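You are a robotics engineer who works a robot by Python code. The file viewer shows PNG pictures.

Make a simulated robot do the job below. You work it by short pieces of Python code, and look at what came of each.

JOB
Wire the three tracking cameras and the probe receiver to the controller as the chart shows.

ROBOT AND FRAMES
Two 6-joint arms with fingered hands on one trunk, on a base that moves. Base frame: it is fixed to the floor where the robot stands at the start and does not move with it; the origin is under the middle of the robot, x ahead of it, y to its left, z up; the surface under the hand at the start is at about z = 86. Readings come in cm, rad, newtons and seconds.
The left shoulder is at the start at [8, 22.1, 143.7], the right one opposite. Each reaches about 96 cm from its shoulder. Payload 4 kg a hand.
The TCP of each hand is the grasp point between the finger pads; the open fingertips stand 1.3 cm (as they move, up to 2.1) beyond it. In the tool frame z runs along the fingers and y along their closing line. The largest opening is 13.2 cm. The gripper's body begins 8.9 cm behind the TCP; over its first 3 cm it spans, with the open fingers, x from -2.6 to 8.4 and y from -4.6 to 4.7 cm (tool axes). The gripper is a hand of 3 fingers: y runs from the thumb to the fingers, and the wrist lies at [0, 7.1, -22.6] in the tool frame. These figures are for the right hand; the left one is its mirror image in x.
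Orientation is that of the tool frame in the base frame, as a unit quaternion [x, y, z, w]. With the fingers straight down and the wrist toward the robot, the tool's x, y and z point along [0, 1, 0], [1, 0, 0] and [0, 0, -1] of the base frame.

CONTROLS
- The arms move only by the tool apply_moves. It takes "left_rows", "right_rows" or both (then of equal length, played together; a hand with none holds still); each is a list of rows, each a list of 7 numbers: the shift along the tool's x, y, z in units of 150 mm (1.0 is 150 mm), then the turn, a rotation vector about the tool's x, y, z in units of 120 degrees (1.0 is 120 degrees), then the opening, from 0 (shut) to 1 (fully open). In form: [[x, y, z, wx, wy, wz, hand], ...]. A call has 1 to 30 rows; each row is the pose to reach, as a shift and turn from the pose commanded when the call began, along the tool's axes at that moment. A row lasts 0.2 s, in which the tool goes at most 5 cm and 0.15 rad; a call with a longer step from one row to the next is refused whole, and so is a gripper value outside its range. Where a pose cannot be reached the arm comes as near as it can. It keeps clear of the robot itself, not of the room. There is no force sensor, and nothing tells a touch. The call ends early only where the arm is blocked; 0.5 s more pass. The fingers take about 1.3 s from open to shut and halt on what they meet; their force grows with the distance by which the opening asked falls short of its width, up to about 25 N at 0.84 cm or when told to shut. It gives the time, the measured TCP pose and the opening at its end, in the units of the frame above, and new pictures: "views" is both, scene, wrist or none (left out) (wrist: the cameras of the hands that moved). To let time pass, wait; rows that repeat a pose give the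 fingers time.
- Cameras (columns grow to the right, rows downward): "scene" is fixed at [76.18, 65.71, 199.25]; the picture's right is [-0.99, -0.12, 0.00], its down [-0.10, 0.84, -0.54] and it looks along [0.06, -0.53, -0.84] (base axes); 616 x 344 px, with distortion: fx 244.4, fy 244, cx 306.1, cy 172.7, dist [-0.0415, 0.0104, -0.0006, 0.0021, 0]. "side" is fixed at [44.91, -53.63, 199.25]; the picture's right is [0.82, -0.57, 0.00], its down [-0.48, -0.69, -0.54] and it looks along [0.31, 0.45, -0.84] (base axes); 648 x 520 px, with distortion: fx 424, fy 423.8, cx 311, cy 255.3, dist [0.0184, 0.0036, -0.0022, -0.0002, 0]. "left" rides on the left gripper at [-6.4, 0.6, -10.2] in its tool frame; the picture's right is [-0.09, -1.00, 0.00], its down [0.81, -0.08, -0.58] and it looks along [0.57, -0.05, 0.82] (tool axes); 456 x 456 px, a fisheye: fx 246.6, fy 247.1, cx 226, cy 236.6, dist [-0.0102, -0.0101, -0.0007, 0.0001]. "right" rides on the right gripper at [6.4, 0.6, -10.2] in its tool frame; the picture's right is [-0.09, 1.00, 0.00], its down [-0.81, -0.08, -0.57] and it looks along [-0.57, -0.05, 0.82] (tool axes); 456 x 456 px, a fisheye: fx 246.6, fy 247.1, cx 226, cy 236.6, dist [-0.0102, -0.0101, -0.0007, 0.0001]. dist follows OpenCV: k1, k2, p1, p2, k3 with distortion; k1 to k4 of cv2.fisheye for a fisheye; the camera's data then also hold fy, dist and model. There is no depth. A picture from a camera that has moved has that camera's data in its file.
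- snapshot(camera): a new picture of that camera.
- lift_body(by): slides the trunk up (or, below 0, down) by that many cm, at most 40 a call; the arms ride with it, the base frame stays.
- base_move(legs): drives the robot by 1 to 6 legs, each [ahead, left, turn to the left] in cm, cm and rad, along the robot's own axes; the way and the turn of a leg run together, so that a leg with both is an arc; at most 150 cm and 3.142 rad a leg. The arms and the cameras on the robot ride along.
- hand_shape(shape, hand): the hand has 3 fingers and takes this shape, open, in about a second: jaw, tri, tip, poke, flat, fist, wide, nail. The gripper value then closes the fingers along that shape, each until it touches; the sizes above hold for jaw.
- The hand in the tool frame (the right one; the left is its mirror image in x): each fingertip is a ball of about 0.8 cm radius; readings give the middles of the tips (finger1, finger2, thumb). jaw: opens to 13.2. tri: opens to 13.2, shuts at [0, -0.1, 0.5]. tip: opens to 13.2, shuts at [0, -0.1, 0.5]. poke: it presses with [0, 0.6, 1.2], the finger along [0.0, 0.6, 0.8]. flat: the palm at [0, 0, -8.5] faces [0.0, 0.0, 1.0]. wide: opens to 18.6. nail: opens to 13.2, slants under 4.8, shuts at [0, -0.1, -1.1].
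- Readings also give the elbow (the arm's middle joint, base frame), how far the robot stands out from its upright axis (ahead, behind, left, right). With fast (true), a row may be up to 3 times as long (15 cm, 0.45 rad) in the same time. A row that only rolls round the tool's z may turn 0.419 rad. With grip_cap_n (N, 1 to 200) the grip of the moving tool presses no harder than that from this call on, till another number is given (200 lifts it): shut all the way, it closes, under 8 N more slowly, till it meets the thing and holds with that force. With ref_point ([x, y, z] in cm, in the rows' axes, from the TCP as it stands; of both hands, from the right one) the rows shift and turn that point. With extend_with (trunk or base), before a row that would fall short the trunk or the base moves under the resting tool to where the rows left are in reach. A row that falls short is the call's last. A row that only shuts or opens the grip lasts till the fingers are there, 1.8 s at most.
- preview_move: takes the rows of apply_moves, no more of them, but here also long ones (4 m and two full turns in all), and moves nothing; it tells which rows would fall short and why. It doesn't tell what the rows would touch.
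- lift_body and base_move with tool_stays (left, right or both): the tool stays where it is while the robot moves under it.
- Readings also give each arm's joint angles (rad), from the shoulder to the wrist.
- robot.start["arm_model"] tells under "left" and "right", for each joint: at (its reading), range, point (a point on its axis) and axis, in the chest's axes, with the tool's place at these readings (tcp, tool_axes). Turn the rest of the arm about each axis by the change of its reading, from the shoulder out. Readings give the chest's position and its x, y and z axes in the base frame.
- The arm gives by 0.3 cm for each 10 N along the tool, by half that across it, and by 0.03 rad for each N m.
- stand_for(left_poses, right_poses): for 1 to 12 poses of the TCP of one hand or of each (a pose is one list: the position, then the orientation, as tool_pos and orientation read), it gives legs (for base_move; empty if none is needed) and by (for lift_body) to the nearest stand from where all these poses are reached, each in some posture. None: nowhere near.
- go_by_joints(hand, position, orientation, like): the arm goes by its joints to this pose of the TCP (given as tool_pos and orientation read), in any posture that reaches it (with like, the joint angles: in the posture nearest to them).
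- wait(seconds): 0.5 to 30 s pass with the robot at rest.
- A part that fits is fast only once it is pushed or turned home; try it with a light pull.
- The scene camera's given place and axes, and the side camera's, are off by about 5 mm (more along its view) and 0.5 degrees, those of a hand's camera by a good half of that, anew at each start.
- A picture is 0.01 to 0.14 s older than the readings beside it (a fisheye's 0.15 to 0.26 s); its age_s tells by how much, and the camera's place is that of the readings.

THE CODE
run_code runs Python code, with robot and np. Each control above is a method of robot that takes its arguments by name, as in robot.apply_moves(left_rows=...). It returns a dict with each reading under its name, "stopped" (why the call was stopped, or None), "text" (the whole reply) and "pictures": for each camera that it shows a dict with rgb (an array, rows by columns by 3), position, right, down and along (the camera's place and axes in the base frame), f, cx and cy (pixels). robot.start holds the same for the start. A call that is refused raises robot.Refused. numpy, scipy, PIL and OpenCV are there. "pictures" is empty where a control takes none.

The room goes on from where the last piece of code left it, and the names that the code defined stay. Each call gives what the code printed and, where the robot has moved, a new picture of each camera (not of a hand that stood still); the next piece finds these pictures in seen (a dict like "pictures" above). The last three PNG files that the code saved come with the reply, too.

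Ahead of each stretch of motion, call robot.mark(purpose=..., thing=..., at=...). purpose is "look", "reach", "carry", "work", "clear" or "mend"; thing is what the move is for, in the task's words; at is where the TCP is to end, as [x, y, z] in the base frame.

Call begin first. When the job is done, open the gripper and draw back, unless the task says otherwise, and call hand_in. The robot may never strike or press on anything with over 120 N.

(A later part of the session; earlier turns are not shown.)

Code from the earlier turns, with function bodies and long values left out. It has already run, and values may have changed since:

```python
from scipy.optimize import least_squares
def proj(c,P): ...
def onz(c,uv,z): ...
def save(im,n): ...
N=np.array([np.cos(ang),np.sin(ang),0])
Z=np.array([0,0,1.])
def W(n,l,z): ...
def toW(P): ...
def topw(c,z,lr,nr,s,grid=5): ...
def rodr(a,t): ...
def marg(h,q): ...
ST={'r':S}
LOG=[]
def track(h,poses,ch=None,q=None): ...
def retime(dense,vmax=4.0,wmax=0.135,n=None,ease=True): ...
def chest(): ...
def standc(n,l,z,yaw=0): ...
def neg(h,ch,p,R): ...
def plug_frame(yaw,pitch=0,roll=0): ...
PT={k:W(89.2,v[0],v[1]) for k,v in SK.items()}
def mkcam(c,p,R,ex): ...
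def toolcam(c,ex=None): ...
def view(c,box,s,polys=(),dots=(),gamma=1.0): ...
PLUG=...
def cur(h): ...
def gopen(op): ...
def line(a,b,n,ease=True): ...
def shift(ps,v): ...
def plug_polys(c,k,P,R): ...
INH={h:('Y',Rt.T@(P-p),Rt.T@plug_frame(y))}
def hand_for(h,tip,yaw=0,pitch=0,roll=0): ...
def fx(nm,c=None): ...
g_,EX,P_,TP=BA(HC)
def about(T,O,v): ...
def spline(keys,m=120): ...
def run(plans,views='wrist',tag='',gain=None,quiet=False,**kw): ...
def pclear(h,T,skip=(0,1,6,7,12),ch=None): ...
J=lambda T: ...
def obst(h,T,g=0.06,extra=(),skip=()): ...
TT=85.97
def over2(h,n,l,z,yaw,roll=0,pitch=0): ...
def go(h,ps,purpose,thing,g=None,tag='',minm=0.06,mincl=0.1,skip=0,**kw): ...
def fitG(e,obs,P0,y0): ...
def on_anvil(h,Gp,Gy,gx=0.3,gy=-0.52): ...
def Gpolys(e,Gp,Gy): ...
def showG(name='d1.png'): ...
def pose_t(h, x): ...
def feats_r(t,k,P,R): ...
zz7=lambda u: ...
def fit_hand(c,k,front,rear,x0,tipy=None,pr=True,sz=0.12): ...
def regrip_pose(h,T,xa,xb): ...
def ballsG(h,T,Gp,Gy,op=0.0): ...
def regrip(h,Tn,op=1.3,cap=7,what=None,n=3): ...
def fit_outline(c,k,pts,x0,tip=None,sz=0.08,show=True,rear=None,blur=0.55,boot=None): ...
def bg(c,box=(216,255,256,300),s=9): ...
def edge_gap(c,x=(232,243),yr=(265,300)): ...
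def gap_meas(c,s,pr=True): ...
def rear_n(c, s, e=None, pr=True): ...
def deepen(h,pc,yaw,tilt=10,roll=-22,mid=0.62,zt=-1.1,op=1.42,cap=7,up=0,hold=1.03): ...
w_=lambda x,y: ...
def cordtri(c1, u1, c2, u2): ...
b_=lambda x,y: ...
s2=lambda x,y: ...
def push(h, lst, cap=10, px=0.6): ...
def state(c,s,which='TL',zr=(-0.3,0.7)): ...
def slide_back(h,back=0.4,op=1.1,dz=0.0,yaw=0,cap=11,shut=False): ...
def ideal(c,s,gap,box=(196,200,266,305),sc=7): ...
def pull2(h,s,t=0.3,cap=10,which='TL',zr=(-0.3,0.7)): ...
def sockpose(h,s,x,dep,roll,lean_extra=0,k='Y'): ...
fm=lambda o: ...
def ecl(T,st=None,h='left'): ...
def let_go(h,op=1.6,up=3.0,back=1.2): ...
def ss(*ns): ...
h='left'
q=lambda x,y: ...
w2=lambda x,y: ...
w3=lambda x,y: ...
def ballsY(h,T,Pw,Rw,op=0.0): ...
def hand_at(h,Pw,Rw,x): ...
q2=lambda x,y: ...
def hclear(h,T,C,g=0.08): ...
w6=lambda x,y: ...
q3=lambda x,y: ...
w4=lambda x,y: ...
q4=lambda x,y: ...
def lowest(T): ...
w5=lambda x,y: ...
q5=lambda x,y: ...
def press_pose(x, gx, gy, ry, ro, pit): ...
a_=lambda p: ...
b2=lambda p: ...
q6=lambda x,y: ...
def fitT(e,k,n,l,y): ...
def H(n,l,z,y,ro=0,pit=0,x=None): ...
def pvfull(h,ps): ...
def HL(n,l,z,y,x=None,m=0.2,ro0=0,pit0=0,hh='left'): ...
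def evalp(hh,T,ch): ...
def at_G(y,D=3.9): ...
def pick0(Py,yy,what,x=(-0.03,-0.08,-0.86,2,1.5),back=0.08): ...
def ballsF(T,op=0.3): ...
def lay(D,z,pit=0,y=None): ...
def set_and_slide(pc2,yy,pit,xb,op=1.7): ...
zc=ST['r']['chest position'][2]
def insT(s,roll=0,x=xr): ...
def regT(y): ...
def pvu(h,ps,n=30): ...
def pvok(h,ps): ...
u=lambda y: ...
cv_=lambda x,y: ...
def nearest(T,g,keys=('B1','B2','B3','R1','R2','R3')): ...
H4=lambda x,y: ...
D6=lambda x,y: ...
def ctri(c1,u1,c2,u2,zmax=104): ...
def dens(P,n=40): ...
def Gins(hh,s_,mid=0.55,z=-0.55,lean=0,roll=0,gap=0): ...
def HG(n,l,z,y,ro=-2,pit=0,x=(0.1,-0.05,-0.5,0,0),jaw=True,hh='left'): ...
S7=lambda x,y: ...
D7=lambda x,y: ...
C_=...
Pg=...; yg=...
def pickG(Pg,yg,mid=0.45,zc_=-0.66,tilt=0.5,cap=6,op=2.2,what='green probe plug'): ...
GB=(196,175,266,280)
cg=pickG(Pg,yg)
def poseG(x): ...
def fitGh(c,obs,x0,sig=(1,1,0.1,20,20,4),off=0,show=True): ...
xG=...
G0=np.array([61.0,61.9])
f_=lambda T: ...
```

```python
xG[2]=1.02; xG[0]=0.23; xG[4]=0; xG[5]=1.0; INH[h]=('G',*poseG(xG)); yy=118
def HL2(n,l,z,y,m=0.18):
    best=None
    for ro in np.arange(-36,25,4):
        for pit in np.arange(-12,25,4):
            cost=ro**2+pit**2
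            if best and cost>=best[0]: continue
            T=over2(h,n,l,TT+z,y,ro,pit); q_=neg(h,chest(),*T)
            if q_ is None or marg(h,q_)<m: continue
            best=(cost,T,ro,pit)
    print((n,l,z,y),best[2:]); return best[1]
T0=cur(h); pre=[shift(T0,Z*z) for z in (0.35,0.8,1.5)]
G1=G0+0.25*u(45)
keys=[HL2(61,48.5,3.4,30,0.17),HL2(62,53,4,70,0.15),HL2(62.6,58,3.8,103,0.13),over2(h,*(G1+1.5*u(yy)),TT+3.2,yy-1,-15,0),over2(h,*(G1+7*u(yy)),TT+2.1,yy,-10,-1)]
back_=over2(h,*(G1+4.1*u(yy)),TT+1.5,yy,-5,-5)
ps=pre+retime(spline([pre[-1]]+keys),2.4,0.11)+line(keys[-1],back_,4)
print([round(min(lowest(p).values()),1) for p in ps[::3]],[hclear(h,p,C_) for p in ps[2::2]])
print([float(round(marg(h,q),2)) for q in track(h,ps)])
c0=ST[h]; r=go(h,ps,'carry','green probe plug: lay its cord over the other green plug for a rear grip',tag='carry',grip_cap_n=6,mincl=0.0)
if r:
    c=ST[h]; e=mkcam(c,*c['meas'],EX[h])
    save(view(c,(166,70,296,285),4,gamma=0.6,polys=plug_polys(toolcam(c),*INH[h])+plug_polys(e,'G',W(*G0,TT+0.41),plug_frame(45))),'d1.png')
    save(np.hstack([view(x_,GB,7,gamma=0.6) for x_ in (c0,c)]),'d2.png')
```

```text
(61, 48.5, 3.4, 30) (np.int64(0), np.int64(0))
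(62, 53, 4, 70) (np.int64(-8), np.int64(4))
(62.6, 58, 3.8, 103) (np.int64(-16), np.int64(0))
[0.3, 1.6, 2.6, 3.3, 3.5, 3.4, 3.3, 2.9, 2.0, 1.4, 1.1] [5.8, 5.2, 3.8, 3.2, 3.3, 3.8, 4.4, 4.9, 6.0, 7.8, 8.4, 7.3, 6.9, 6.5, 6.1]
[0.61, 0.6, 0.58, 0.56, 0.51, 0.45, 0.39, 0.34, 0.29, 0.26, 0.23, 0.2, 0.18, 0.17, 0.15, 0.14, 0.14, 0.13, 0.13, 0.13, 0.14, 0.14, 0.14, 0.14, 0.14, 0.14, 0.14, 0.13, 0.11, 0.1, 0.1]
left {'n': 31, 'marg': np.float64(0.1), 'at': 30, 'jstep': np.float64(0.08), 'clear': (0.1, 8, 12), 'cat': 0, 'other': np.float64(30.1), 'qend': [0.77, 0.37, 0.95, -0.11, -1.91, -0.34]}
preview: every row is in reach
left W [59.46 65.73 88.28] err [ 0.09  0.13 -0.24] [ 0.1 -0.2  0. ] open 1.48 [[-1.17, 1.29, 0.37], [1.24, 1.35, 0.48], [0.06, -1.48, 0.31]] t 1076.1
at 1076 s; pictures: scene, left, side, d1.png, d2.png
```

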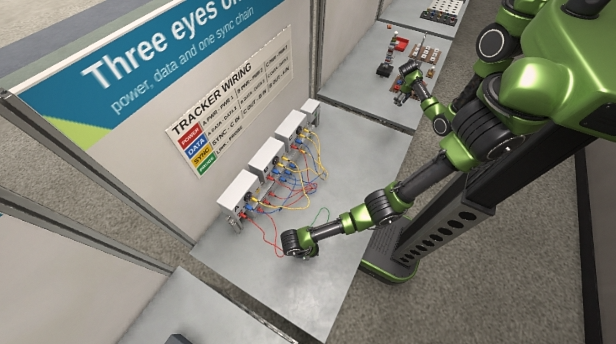

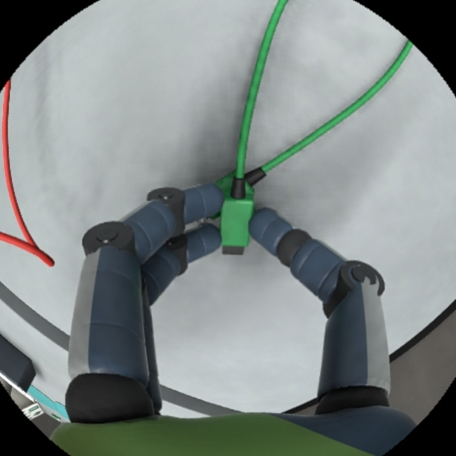

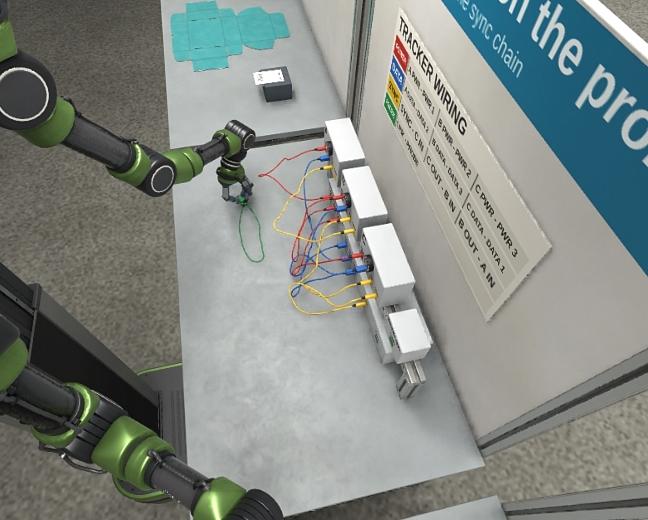

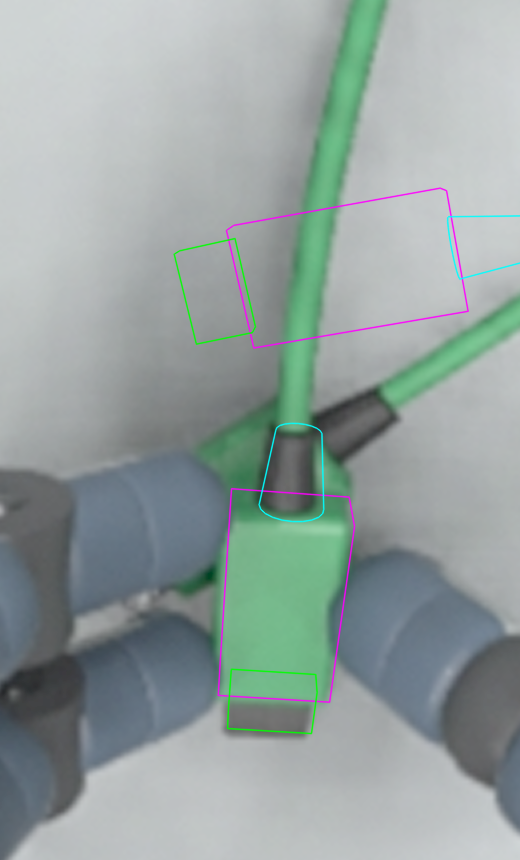

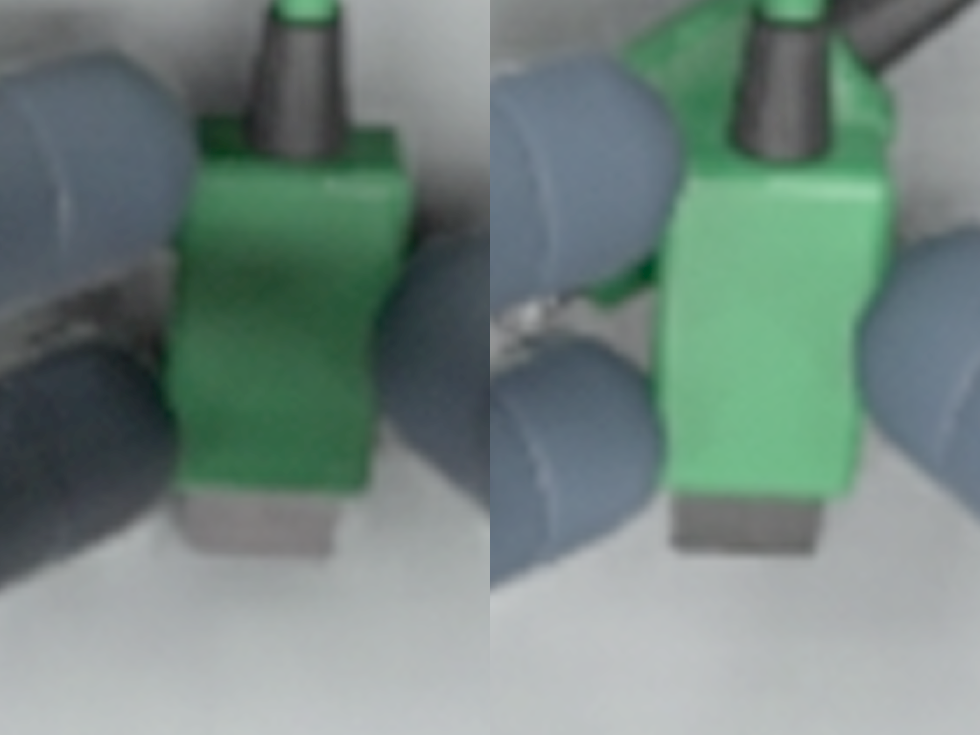

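```python
q4_=lambda x,y:np.array([166+x/4,70+y/4])
be=toW(onz(e,q4_(389,402),TT+0.41)); bj=toW(onz(e,q4_(322,442),TT+0.41)); dv=(bj-be)[:2]; print(be,bj,np.linalg.norm(dv)); ya=np.degrees(np.arctan2(dv[1],dv[0])); Gp=be[:2]+u(ya)*(1.1+1.325); print(Gp,ya)
k_,Pt,Rp=INH[h]; Ph=toW(c['meas'][0]+c['meas'][1]@Pt); print('held',Ph-[0,0,TT],(Ph[:2]-Gp)@u(yy),(Ph[:2]-Gp)@u(yy-90))
save(view(c,(176,140,276,260),7,gamma=0.6,polys=plug_polys(e,'G',W(*Gp,TT+0.41),plug_frame(ya))),'d1.png')
cd_=robot.snapshot(camera='side')['pictures']['side']; sd=fx('side',cd_); save(topw(sd,TT+0.2,(75,35),(75,45),20),'d2.png')
```

```text
[59.57266094 63.077399   86.38      ] [59.97416217 64.01890406 86.38      ] 1.0235404304683433
[60.52390864 65.30803856] 66.90436180658267
held [59.34586481 65.83369728  1.25827809] 1.0171871840476805 -0.7933691382026113
at 1076 s; pictures: d1.png, d2.png
```

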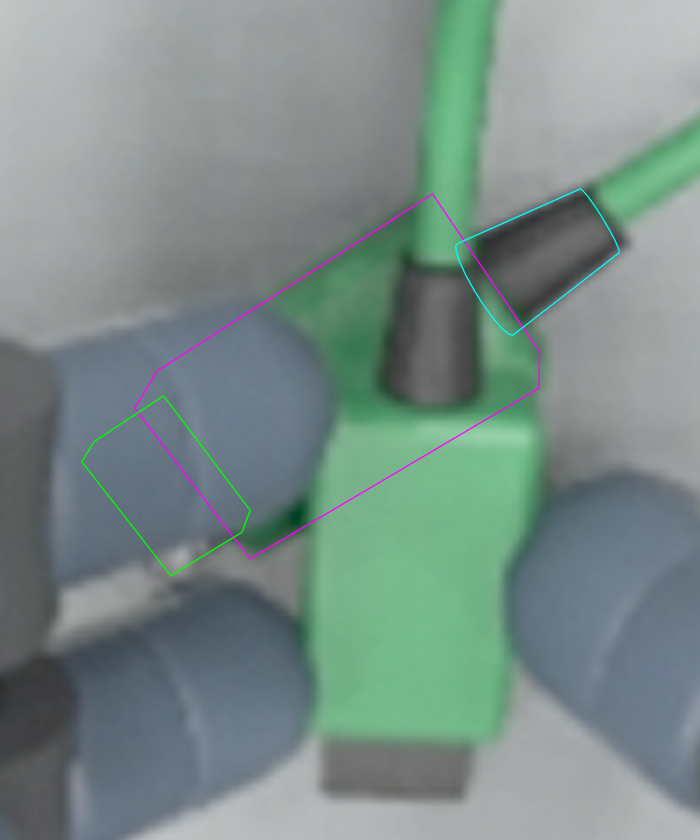

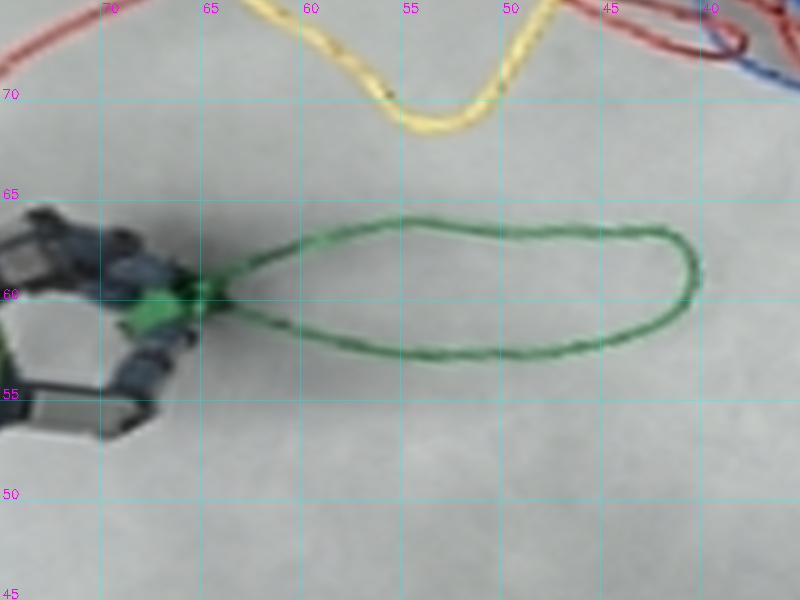

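```python
yy=130; T0=cur(h); tgt=Gp+0.1*u(ya)+3.95*u(yy)
Ta=over2(h,*(Ph[:2]*0.7+tgt*0.3),TT+1.95,122,-8,-3); Tb=over2(h,*tgt,TT+1.45,yy,-5,-5)
ps=retime(spline([T0,Ta,Tb]),1.0,0.08)
print([round(min(lowest(p).values()),1) for p in ps],[hclear(h,p,C_) for p in ps[::2]],[float(round(marg(h,q),2)) for q in track(h,ps)])
r=go(h,ps,'carry','green probe plug: lay its cord over the other green plug for a rear grip',tag='carry',grip_cap_n=6,mincl=0.0)
if r:
    c=ST[h]; e=mkcam(c,*c['meas'],EX[h])
    save(view(c,(166,70,296,285),4,gamma=0.6,polys=plug_polys(toolcam(c),*INH[h])+plug_polys(e,'G',W(*Gp,TT+0.41),plug_frame(ya))),'d1.png')
```

```text
[1.1, 1.3, 1.5, 1.3, 1.1, 1.0] [6.1, 6.4, 6.0] [0.1, 0.1, 0.1, 0.1, 0.1, 0.1]
left {'n': 6, 'marg': np.float64(0.1), 'at': 0, 'jstep': np.float64(0.06), 'clear': (0.8, 8, 12), 'cat': 5, 'other': np.float64(39.7), 'qend': [0.85, 0.39, 0.91, -0.03, -1.9, -0.2]}
preview: every row is in reach
left W [58.24 68.36 88.64] err [0.08 0.   0.17] [ 0.   0.1 -0.1] open 1.48 [[-1.17, 1.29, 0.37], [1.24, 1.35, 0.48], [0.02, -1.56, 0.3]] t 1078.3
at 1078 s; pictures: scene, left, side, d1.png
```

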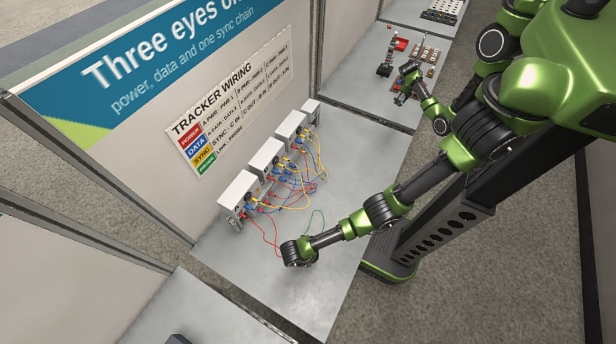

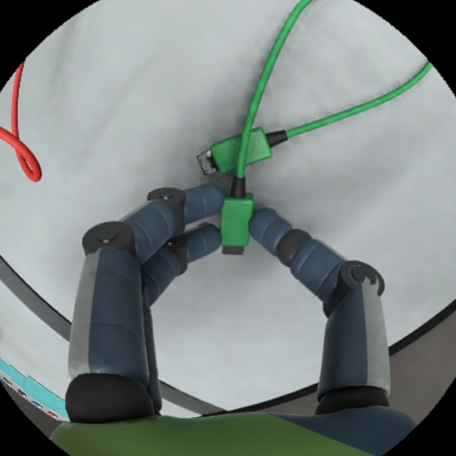

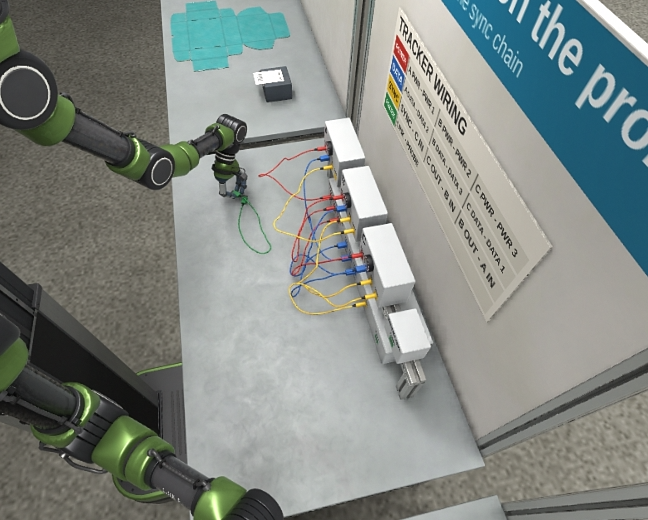

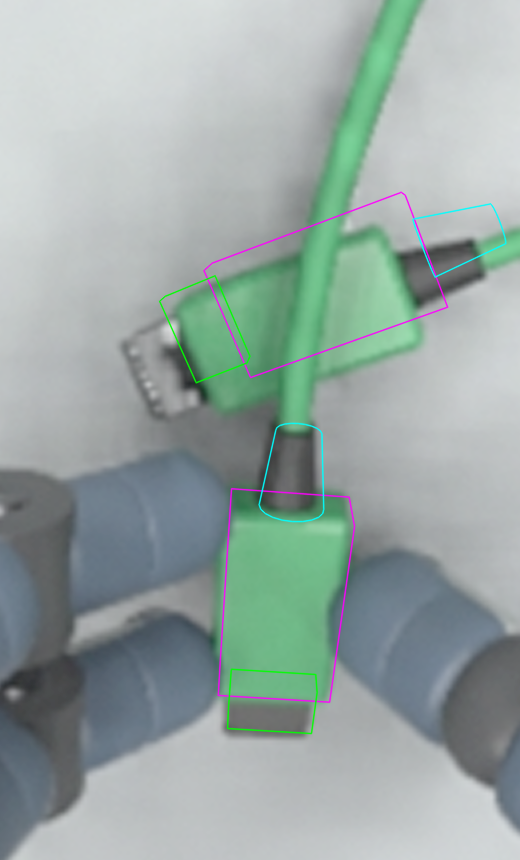

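```python
Gp2,ya2=fitG(e,{'fl':q4_(178,300),'fr':q4_(218,413),'rl':q4_(382,226),'rr':q4_(424,343)},Gp+0.5*u(100),64)
Ph=toW(c['meas'][0]+c['meas'][1]@Pt); print('held',Ph-[0,0,TT],(Ph[:2]-Gp2)@u(yy),(Ph[:2]-Gp2)@u(yy-90))
save(view(c,(176,110,286,230),7,gamma=0.6,polys=plug_polys(e,'G',W(*Gp2,TT+0.41),plug_frame(ya2))),'d1.png')
```

```text
G at [60.37 65.95 64.62 -0.59] res [ 11.6  25.8  -8.2 -27.3   7.8  29.3 -11.5 -26.   -7.8]
held [58.10243158 68.42912683  1.62078494] 3.3559242770560185 -0.14650413160621198
at 1078 s; pictures: d1.png
```

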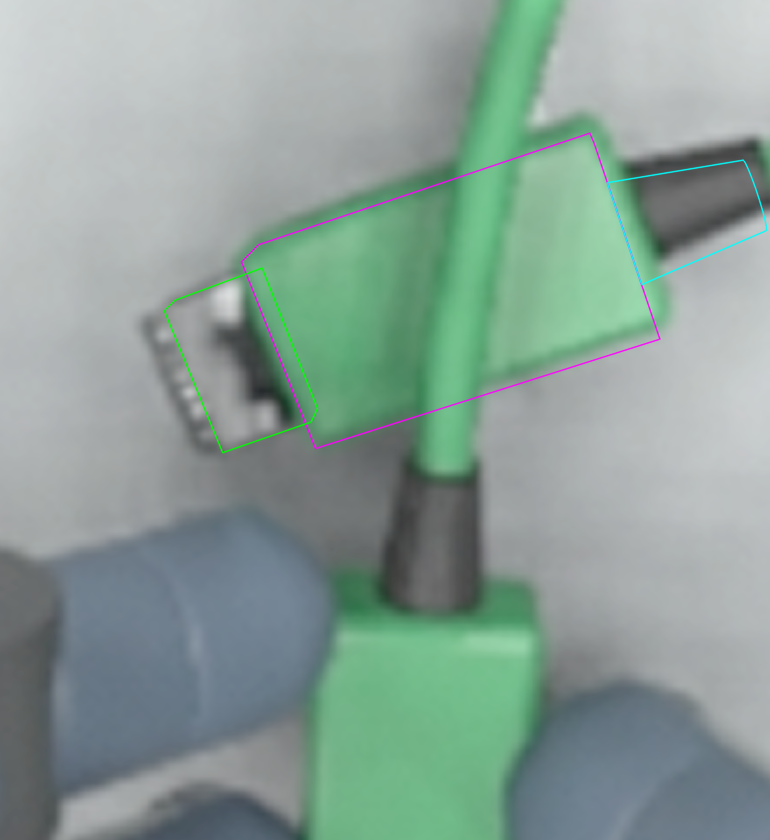

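```python
q7b=lambda x,y:np.array([176+x/7,110+y/7])
obs={'fr':q7b(238,268),'fl':q7b(318,442),'rr':q7b(597,128),'rl':q7b(670,320),'pr':q7b(142,322),'pl':q7b(208,455)}
Gp2,ya2=fitG(e,obs,Gp2,64)
for k_,z_ in (('fr',.8),('fl',.8),('rr',.8),('rl',.8),('pr',.62),('pl',.62)):
    p=toW(onz(e,obs[k_],TT+z_))[:2]-Gp2; print(k_,round(p@u(ya2),2),round(p@u(ya2+90),2))
print('held',(Ph[:2]-Gp2)@u(yy),(Ph[:2]-Gp2)@u(yy-90))
```

```text
G at [60.44 65.92 66.54  0.1 ] res [-0.4 -0.5 -0.5  0.4 -1.5  0.6 -1.7  0.4  2.4 -1.2  2.  -0.   1.4]
fr 1.34 -0.69
fl 1.32 0.74
rr -1.41 -0.72
rl -1.42 0.76
pr 2.22 -0.57
pl 2.18 0.57
held 3.4200262309528675 -0.17666737864947632
at 1078 s; pictures: none, as the robot has not moved
```

```python
PLUG['G'].update(Lb=2.74,w=1.47,pin=0.84,pw=1.16)
xG=fitGh(c,dict(br=(883,133),rr=(889,185),rl=(680,183),fr=(853,496),pr=(817,553),pl=(672,549)),[0.25,-0.1,1.03,2,0,1],sig=(1,1,0.03,20,3,2),off=490); INH[h]=('G',*poseG(xG)); k_,Pt,Rp=INH[h]
Ph=toW(c['meas'][0]+c['meas'][1]@Pt); pc2=Ph[:2]+u(yy)*(3.95-(Ph[:2]-Gp2)@u(yy))
off=toW(cur(h)[0]-c['meas'][0])[:2]*0.7
Ts=over2(h,*(pc2+off),TT+0.60,yy,-1,-7); print(lowest(Ts),f_(Ts))
Pw=W(*pc2,TT+0.58); Rw=plug_frame(yy,-7,0)
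Tn=shift(J(hand_at(h,Pw,plug_frame(yy,-7,-2),[0.72,-0.12,-0.8,1.5,10])),W(*off,0)); Tn=shift(Tn,Z*(0.05-lowest(Tn)['f2'])); print(lowest(Tn),f_(Tn),(Tn[1].T@(Pw-Tn[0])).round(2))
r=go(h,line(cur(h),Ts,4),'carry','set the green probe plug down with its tail raised',tag='set',mincl=-0.6,grip_cap_n=6,gain=0); c1=ST[h]
assert r
robot.mark(purpose='reach',thing='rear grip on the green probe plug',at=Tn[0].tolist())
r=run({h:([Ts,Ts]+line(Ts,Tn,3),gopen(2.05))},tag='loose',grip_cap_n=6,gain=0); c=ST[h]; e=mkcam(c,*c['meas'],EX[h])
save(np.hstack([view(c1,(186,110,276,285),5,gamma=0.6),view(c,(186,110,276,285),5,gamma=0.6),view(c,(186,110,276,285),5,gamma=0.6,polys=plug_polys(e,'G',Pw,Rw))]),'d1.png'); save(view(c,GB,7,gamma=0.6),'d2.png')
```

```text
in hand mid 0.26 y -0.14 z 1.02 yaw 2.0 tilt 3.6 roll -0.3 res [-0.4  0.1  0.2  0.6  0.2 -0.6 -0.8 -0.5  0.2  0.3  0.6  0.1]
{'f1': 0.28, 'f2': 0.42, 'th': 0.25, 'body': 9.78} (0.14, 0.66)
{'f1': 0.18, 'f2': 0.05, 'th': -0.04, 'body': 9.47} (0.14, 0.72) [ 0.68 -0.08  0.83]
left {'n': 4, 'marg': np.float64(0.11), 'at': 0, 'jstep': np.float64(0.08), 'clear': (0.1, 8, 12), 'cat': 3, 'other': np.float64(41.1), 'qend': [0.83, 0.52, 0.66, -0.07, -1.87, -0.19]}
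preview: every row is in reach
left W [57.95 68.76 87.65] err [-0.01 -0.02  0.05] [-0.3  0.2 -0.2] open 1.51 [[-1.17, 1.29, 0.37], [1.24, 1.35, 0.48], [0.02, -1.52, 0.26]] t 1079.7
left W [58.35 68.25 87.5 ] err [ 0.07 -0.06  0.15] [-0.4  0.2 -0.3] open 2.27  t 1082.0
at 1082 s; pictures: scene, left, side, d1.png, d2.png
```

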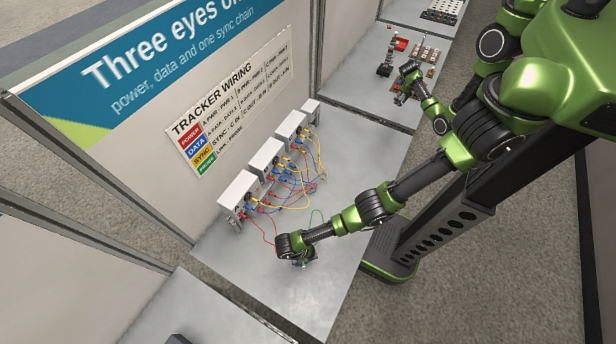

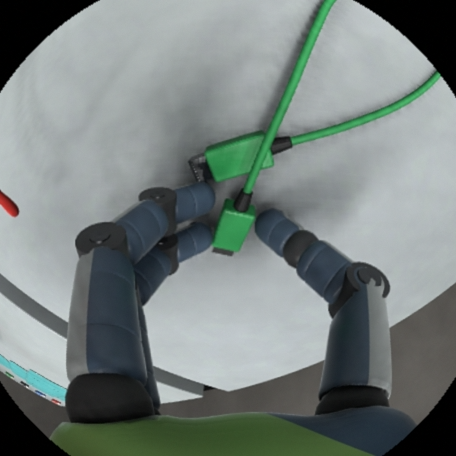

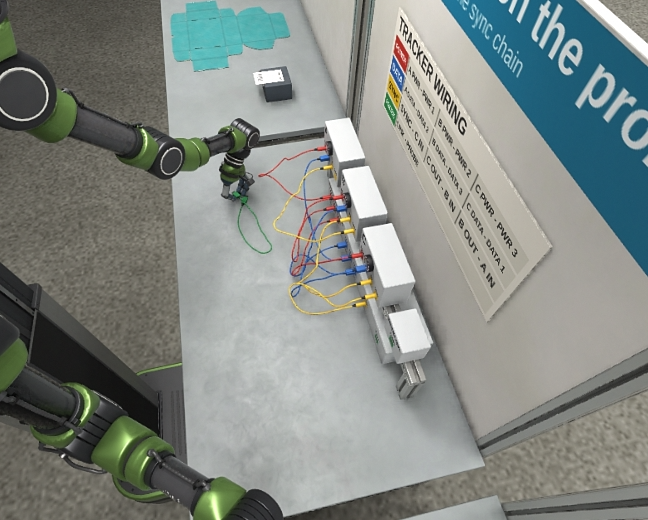

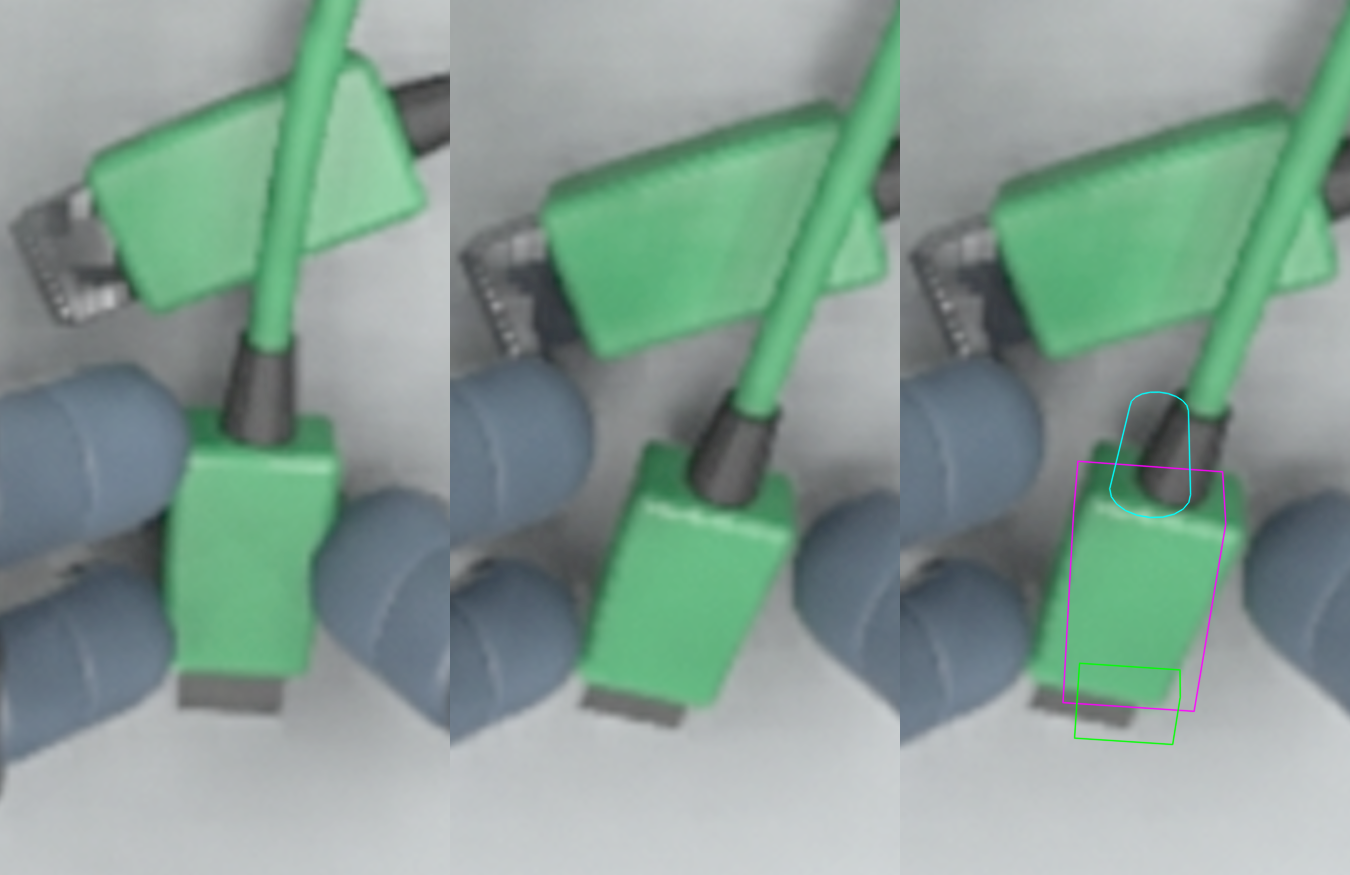

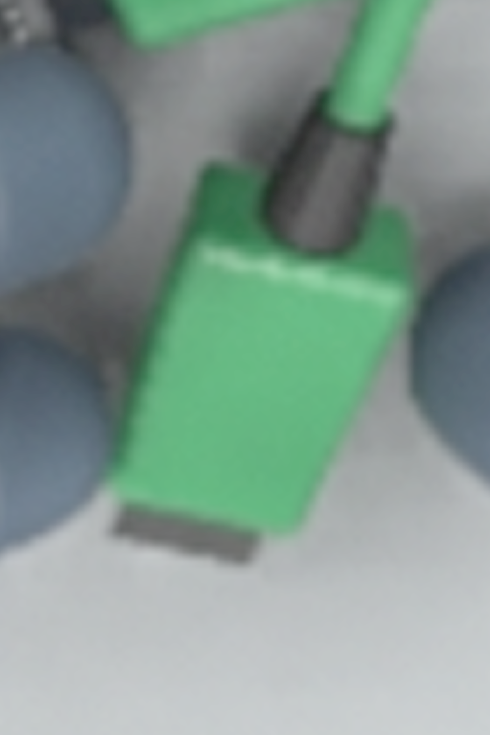

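```python
x=fitGh(c,dict(bl=(206,160),br=(408,212),rr=(412,293),rl=(193,244),fr=(298,536),fl=(114,497),pr=(249,564),pl=(109,536)),[0.7,-0.1,0.95,-9,10,1],sig=(1,1,0.04,20,10,4))
P_,R_=poseG(x); Tm=c['meas']; Pw2=Tm[0]+Tm[1]@P_; Rw2=Tm[1]@R_; w=toW(Rw2[:,0]); print(toW(Pw2)-[0,0,TT],np.degrees(np.arctan2(w[1],w[0])),np.degrees(np.arcsin(w[2])),np.degrees(np.arcsin(Rw2[2,1])),c['tips'].round(2).tolist())
# room at PROBE for this kind of grip
for lean in (10,12,14):
    T=hand_at(h,PT['PROBE']-N*1.37,plug_frame(0,0,0),[0.65,-0.1,0.9,2,lean]); print(lean,obst(h,T,g=0.1),[(l,dz,pclear(h,T,ch=standc(19.4,l,zc+dz))) for l,dz in ((-15,-5),(-8,-8))])
```

```text
in hand mid 0.55 y 0.02 z 0.84 yaw -9.5 tilt 13.7 roll 0.7 res [ 0.4  1.  -0.7  0.4 -1.1 -0.4  1.1 -0.3 -0.8 -1.1  0.3 -0.9  0.   0.5
  0.7  0.4]
[58.00895794 68.74394927  0.7153458 ] 118.83167211350624 -10.557548608374272 -0.3636389829237705 [[-1.24, 1.77, 0.51], [1.15, 1.74, 0.44], [-0.03, -1.85, 0.25]]
10 {'tip': 0.18, 'face': 0.05, 'lens': 8.49, 'COUT': 1.55} [(-15, -5, (0.0, 2, 26, 0.57)), (-8, -8, (0.0, 2, 26, 0.49))]
12 {'tip': 0.2, 'face': 0.51, 'lens': 8.65, 'COUT': 1.71} [(-15, -5, (0.5, 2, 26, 0.61)), (-8, -8, (0.5, 2, 26, 0.5))]
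14 {'tip': 0.21, 'face': 0.67, 'lens': 8.83, 'COUT': 1.9} [(-15, -5, (0.9, 0, 2, 0.65)), (-8, -8, (0.9, 0, 2, 0.51))]
at 1082 s; pictures: d2.png
```

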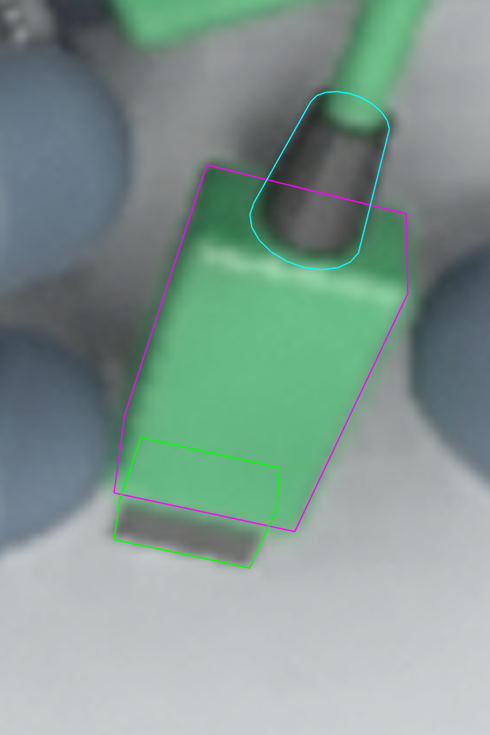

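```python
T0=cur(h); T1=shift(about(T0,Pw2,W(0,0,-3)),T0[1]@np.array([-0.06,0,0])); T1=(np.array([T1[0][0],T1[0][1],T0[0][2]]),T1[1])
robot.mark(purpose='reach',thing='rear grip on the green probe plug',at=T1[0].tolist())
r=run({h:(line(T0,T1,2,False),None)},views='none',gain=0,grip_cap_n=6)
r=run({h:([T1]*3,0)},tag='shut',grip_cap_n=6,gain=0); c=ST[h]
save(view(c,GB,7,gamma=0.6),'d1.png')
```

```text
left W [58.51 68.28 87.55] err [0.22 0.02 0.21] [-0.2  0.2 -0.1] open 2.1  t 1083.1
left W [58.48 68.17 87.53] err [ 0.18 -0.08  0.18] [-0.2  0.2 -0.1] open 1.31 [[-1.2, 1.24, 0.52], [1.23, 1.45, 0.48], [-0.06, -1.7, 0.36]] t 1084.6
at 1085 s; pictures: scene, left, side, d1.png
```

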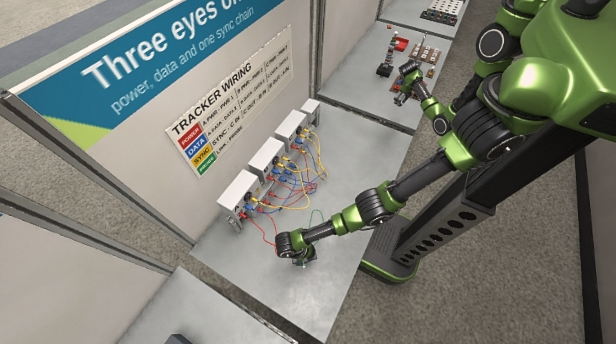

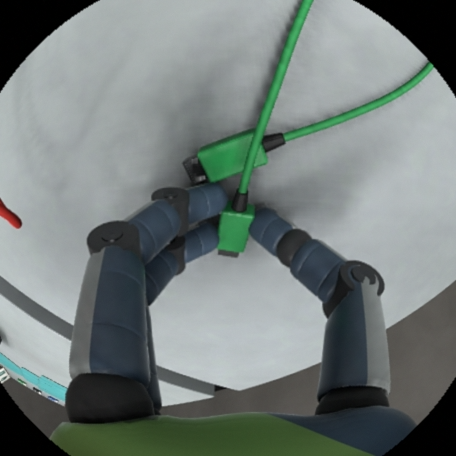

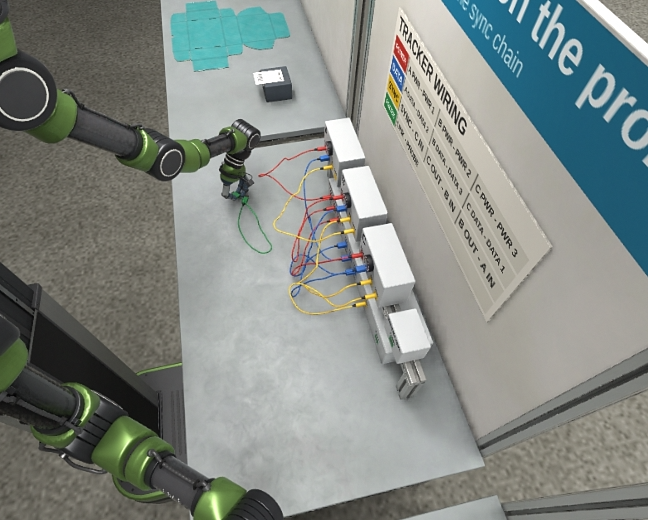

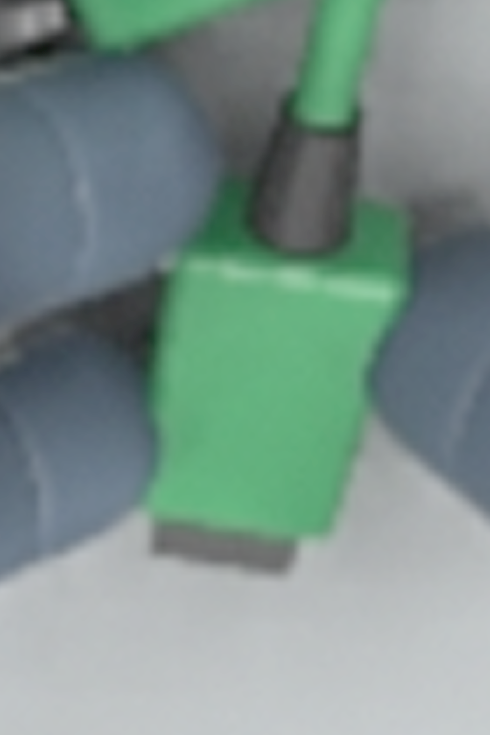

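```python
c0=ST[h]; T0=cur(h); T0=(T0[0]+W(0.1,-0.04,0.15),T0[1]); ps=[shift(about(T0,T0[0],T0[1][:,0]*ro),Z*z) for z,ro in ((0.35,-0.5),(0.95,-3),(1.8,-7))]
r=go(h,ps,'carry','green probe plug to PROBE',tag='lift',grip_cap_n=6,mincl=-0.5,gain=0); c=ST[h]
save(np.hstack([view(x_,GB,7,gamma=0.6) for x_ in (c0,c)]),'d1.png')
```

```text
left {'n': 3, 'marg': np.float64(0.1), 'at': 2, 'jstep': np.float64(0.15), 'clear': (0.3, 8, 12), 'cat': 0, 'other': np.float64(39.7), 'qend': [0.77, 0.32, 1.05, -0.13, -1.91, -0.14]}
preview: every row is in reach
left W [58.42 68.16 89.36] err [ 0.02 -0.06  0.07] [-0.2  0.1 -0.2] open 1.26 [[-1.2, 1.24, 0.52], [1.23, 1.45, 0.48], [-0.06, -1.7, 0.36]] t 1085.8
at 1086 s; pictures: scene, left, side, d1.png
```

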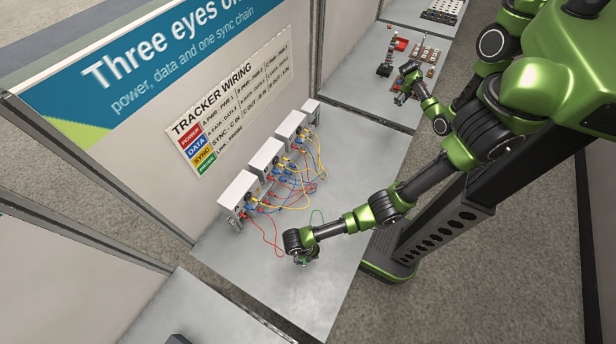

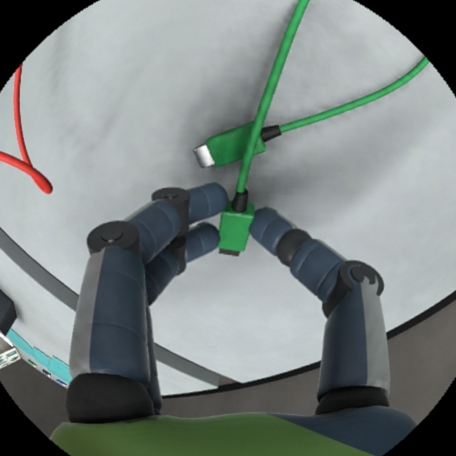

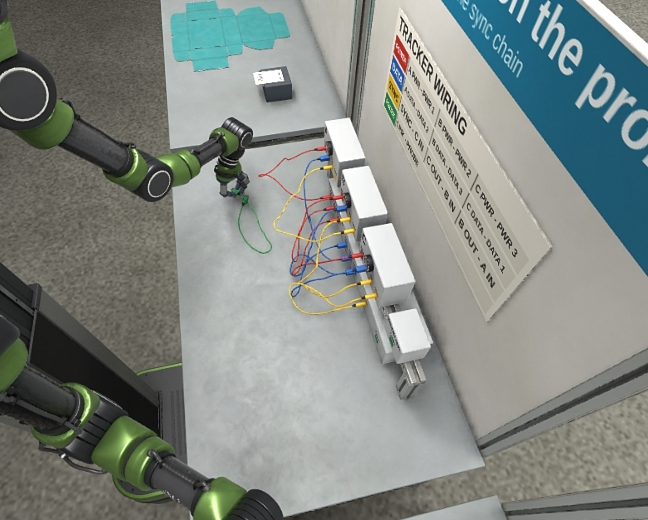

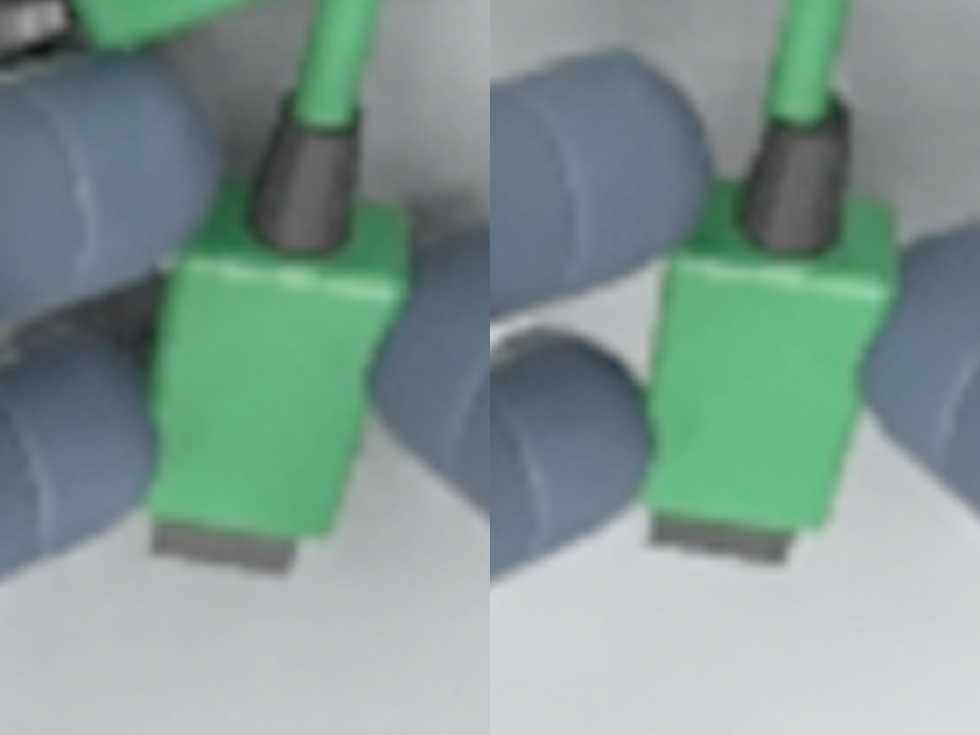

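```python
xG=fitGh(c,dict(br=(893,208),rr=(894,290),rl=(672,260),fr=(825,531),pr=(786,564),pl=(648,546)),[0.62,-0.1,0.87,-2,14,1],sig=(1,1,0.04,20,10,4),off=490); INH[h]=('G',*poseG(xG))
print(ST['r']['text'][:1500])
cs=robot.snapshot(camera='scene')['pictures']['scene']; sc=fx('scene',cs)
for p in [(385,72),(392,50),(400,44),(418,52),(437,55),(432,88),(420,135),(330,97)]: print(p,toW(onz(sc,np.array(p,float),TT)).round(0))
save(view(cs,(300,0,520,300),4),'d1.png')
```

```text
in hand mid 0.57 y -0.10 z 0.82 yaw -1.9 tilt 15.7 roll 3.0 res [-0.4  0.4 -0.6 -0.   1.  -0.2 -0.7 -0.6  0.3  0.2  0.4  0.1]
time_s: 1085.8
left_tool_pos: [79.92, 40.81, 89.37]
left_orientation: [0.62, 0.78, 0.076, 0.027]
left_opening: 1.26
left_shape: jaw
left_fingertips: [[-1.2, 1.24, 0.52], [1.23, 1.45, 0.48], [-0.06, -1.7, 0.36]]
left_joint angles: [0.77, 0.328, 0.0, 1.038, -0.127, -1.897, -0.143]
left_elbow: [53.12, 28.27, 123.31]
right_tool_pos: [34.55, -49.78, 101.59]
right_orientation: [0.389, 0.918, 0.078, -0.002]
right_opening: 2.41
right_shape: nail
right_fingertips: [[1.19, 2.0, -1.06], [-1.18, 2.1, -1.03], [-0.03, -2.17, -1.16]]
right_joint angles: [0.684, -0.105, 0.0, 1.932, -0.552, -1.698, -1.972]
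right_elbow: [21.72, -18.62, 119.87]
left joints allow a turn about the tool's z of: [2.793, -3.142]
trunk travel left (down, up): [-82.9, 1.1]
robot x, y, heading: [23.09, 5.17, -0.389]
stands out: [49.5, 29.0, 62.1, 54.4]
chest position: [23.15, 5.09, 157.59]
chest axes: [[0.9256, -0.3785, -0.0015], [0.3785, 0.9256, -0.0003], [0.0015, -0.0003, 1.0]]
(385, 72) [ 72. -81.  86.]
(392, 50) [  77. -112.   86.]
(400, 44) [  74. -124.   86.]
(418, 52) [  58. -120.   86.]
(437, 55) [  43. -124.   86.]
(432, 88) [ 37. -80.  86.]
(420, 135) [ 33. -32.  86.]
(330, 97) [ 96. -35.  86.]
at 1086 s; pictures: d2.png, d1.png
```

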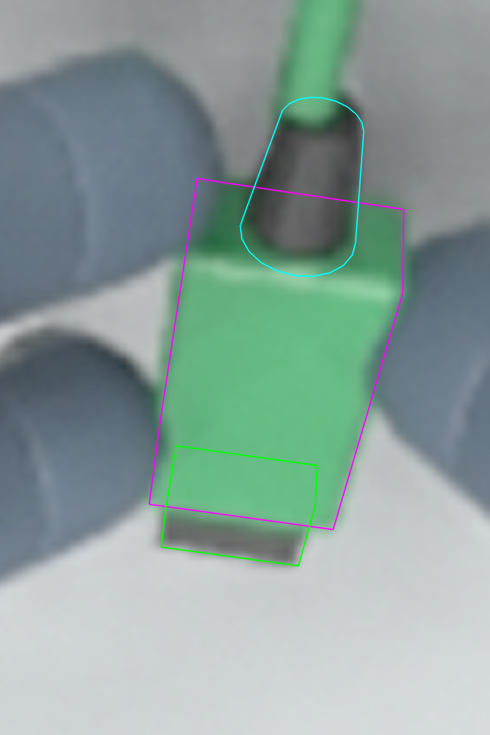

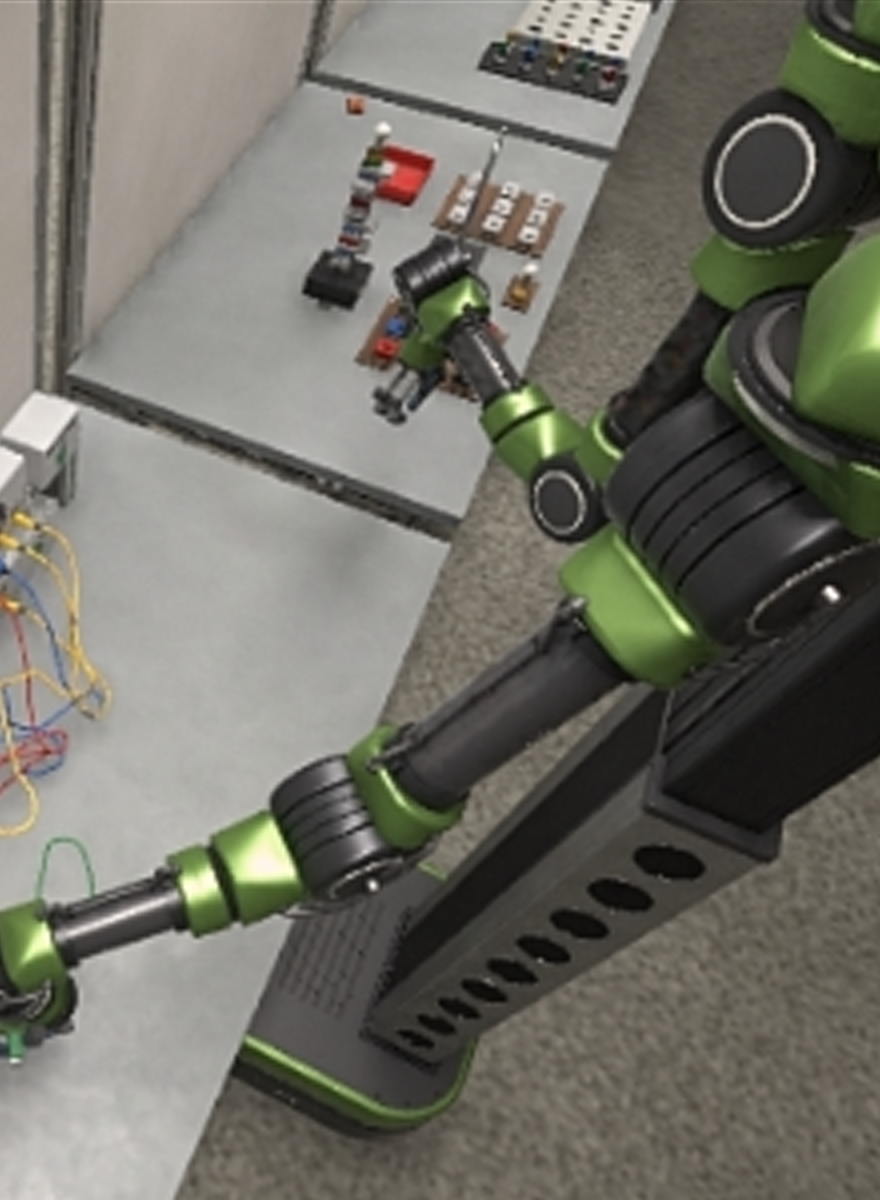

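```python
s='PROBE'; Tp=hand_for(h,PT[s]+N*0.9,0,0,0); print(obst(h,Tp,g=0.1))
TL_=Gins('left','LINK',lean=8,z=1.0)
for yaw_ in (0,-12,-24):
  for l in (13.6,8,3,-2):
    print(yaw_,l,[(dz,'%4.2f'%evalp(h,Tp,standc(19.4,l,zc+dz,yaw_))[0]) for dz in (0,-6,-12,-18)],'LINK',[(dz,'%4.2f'%evalp(h,TL_,standc(19.4,l,zc+dz,yaw_))[0]) for dz in (0,-4,-8)])
idx=[i for i in range(120,150) if LOG[i]['name']=='scene']; print(idx)
ims=[view(LOG[i],(280,60,520,330),2) for i in idx[:2]]+[view(cs,(280,60,520,330),2)]; save(np.hstack(ims),'d1.png')
```

```text
{'tip': -0.03, 'face': 0.49, 'lens': 8.71, 'COUT': 1.74}
0 13.6 [(0, '-1.00'), (-6, '-1.00'), (-12, '-0.11'), (-18, '0.26')] LINK [(0, '-1.00'), (-4, '-1.00'), (-8, '-1.00')]
0 8 [(0, '-1.00'), (-6, '-1.00'), (-12, '0.31'), (-18, '0.22')] LINK [(0, '-1.00'), (-4, '-1.00'), (-8, '0.08')]
0 3 [(0, '-1.00'), (-6, '0.18'), (-12, '0.36'), (-18, '0.22')] LINK [(0, '-0.07'), (-4, '0.22'), (-8, '0.14')]
0 -2 [(0, '-1.00'), (-6, '0.36'), (-12, '0.38'), (-18, '0.24')] LINK [(0, '0.27'), (-4, '0.21'), (-8, '0.13')]
-12 13.6 [(0, '-1.00'), (-6, '0.15'), (-12, '0.27'), (-18, '0.13')] LINK [(0, '-1.00'), (-4, '0.09'), (-8, '0.09')]
-12 8 [(0, '-0.08'), (-6, '0.41'), (-12, '0.26'), (-18, '0.13')] LINK [(0, '0.23'), (-4, '0.12'), (-8, '0.03')]
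-12 3 [(0, '0.23'), (-6, '0.43'), (-12, '0.28'), (-18, '0.15')] LINK [(0, '0.20'), (-4, '0.11'), (-8, '0.02')]
-12 -2 [(0, '0.38'), (-6, '0.45'), (-12, '0.31'), (-18, '0.18')] LINK [(0, '0.20'), (-4, '0.11'), (-8, '0.04')]
-24 13.6 [(0, '0.20'), (-6, '0.34'), (-12, '0.19'), (-18, '0.06')] LINK [(0, '0.14'), (-4, '0.04'), (-8, '-0.04')]
-24 8 [(0, '0.43'), (-6, '0.35'), (-12, '0.21'), (-18, '0.08')] LINK [(0, '0.12'), (-4, '0.03'), (-8, '-0.05')]
-24 3 [(0, '0.53'), (-6, '0.38'), (-12, '0.24'), (-18, '0.12')] LINK [(0, '0.12'), (-4, '0.04'), (-8, '-0.04')]
-24 -2 [(0, '0.57'), (-6, '0.42'), (-12, '0.29'), (-18, '0.16')] LINK [(0, '0.15'), (-4, '0.06'), (-8, '-0.01')]
[121, 142, 145]
at 1086 s; pictures: d1.png
```

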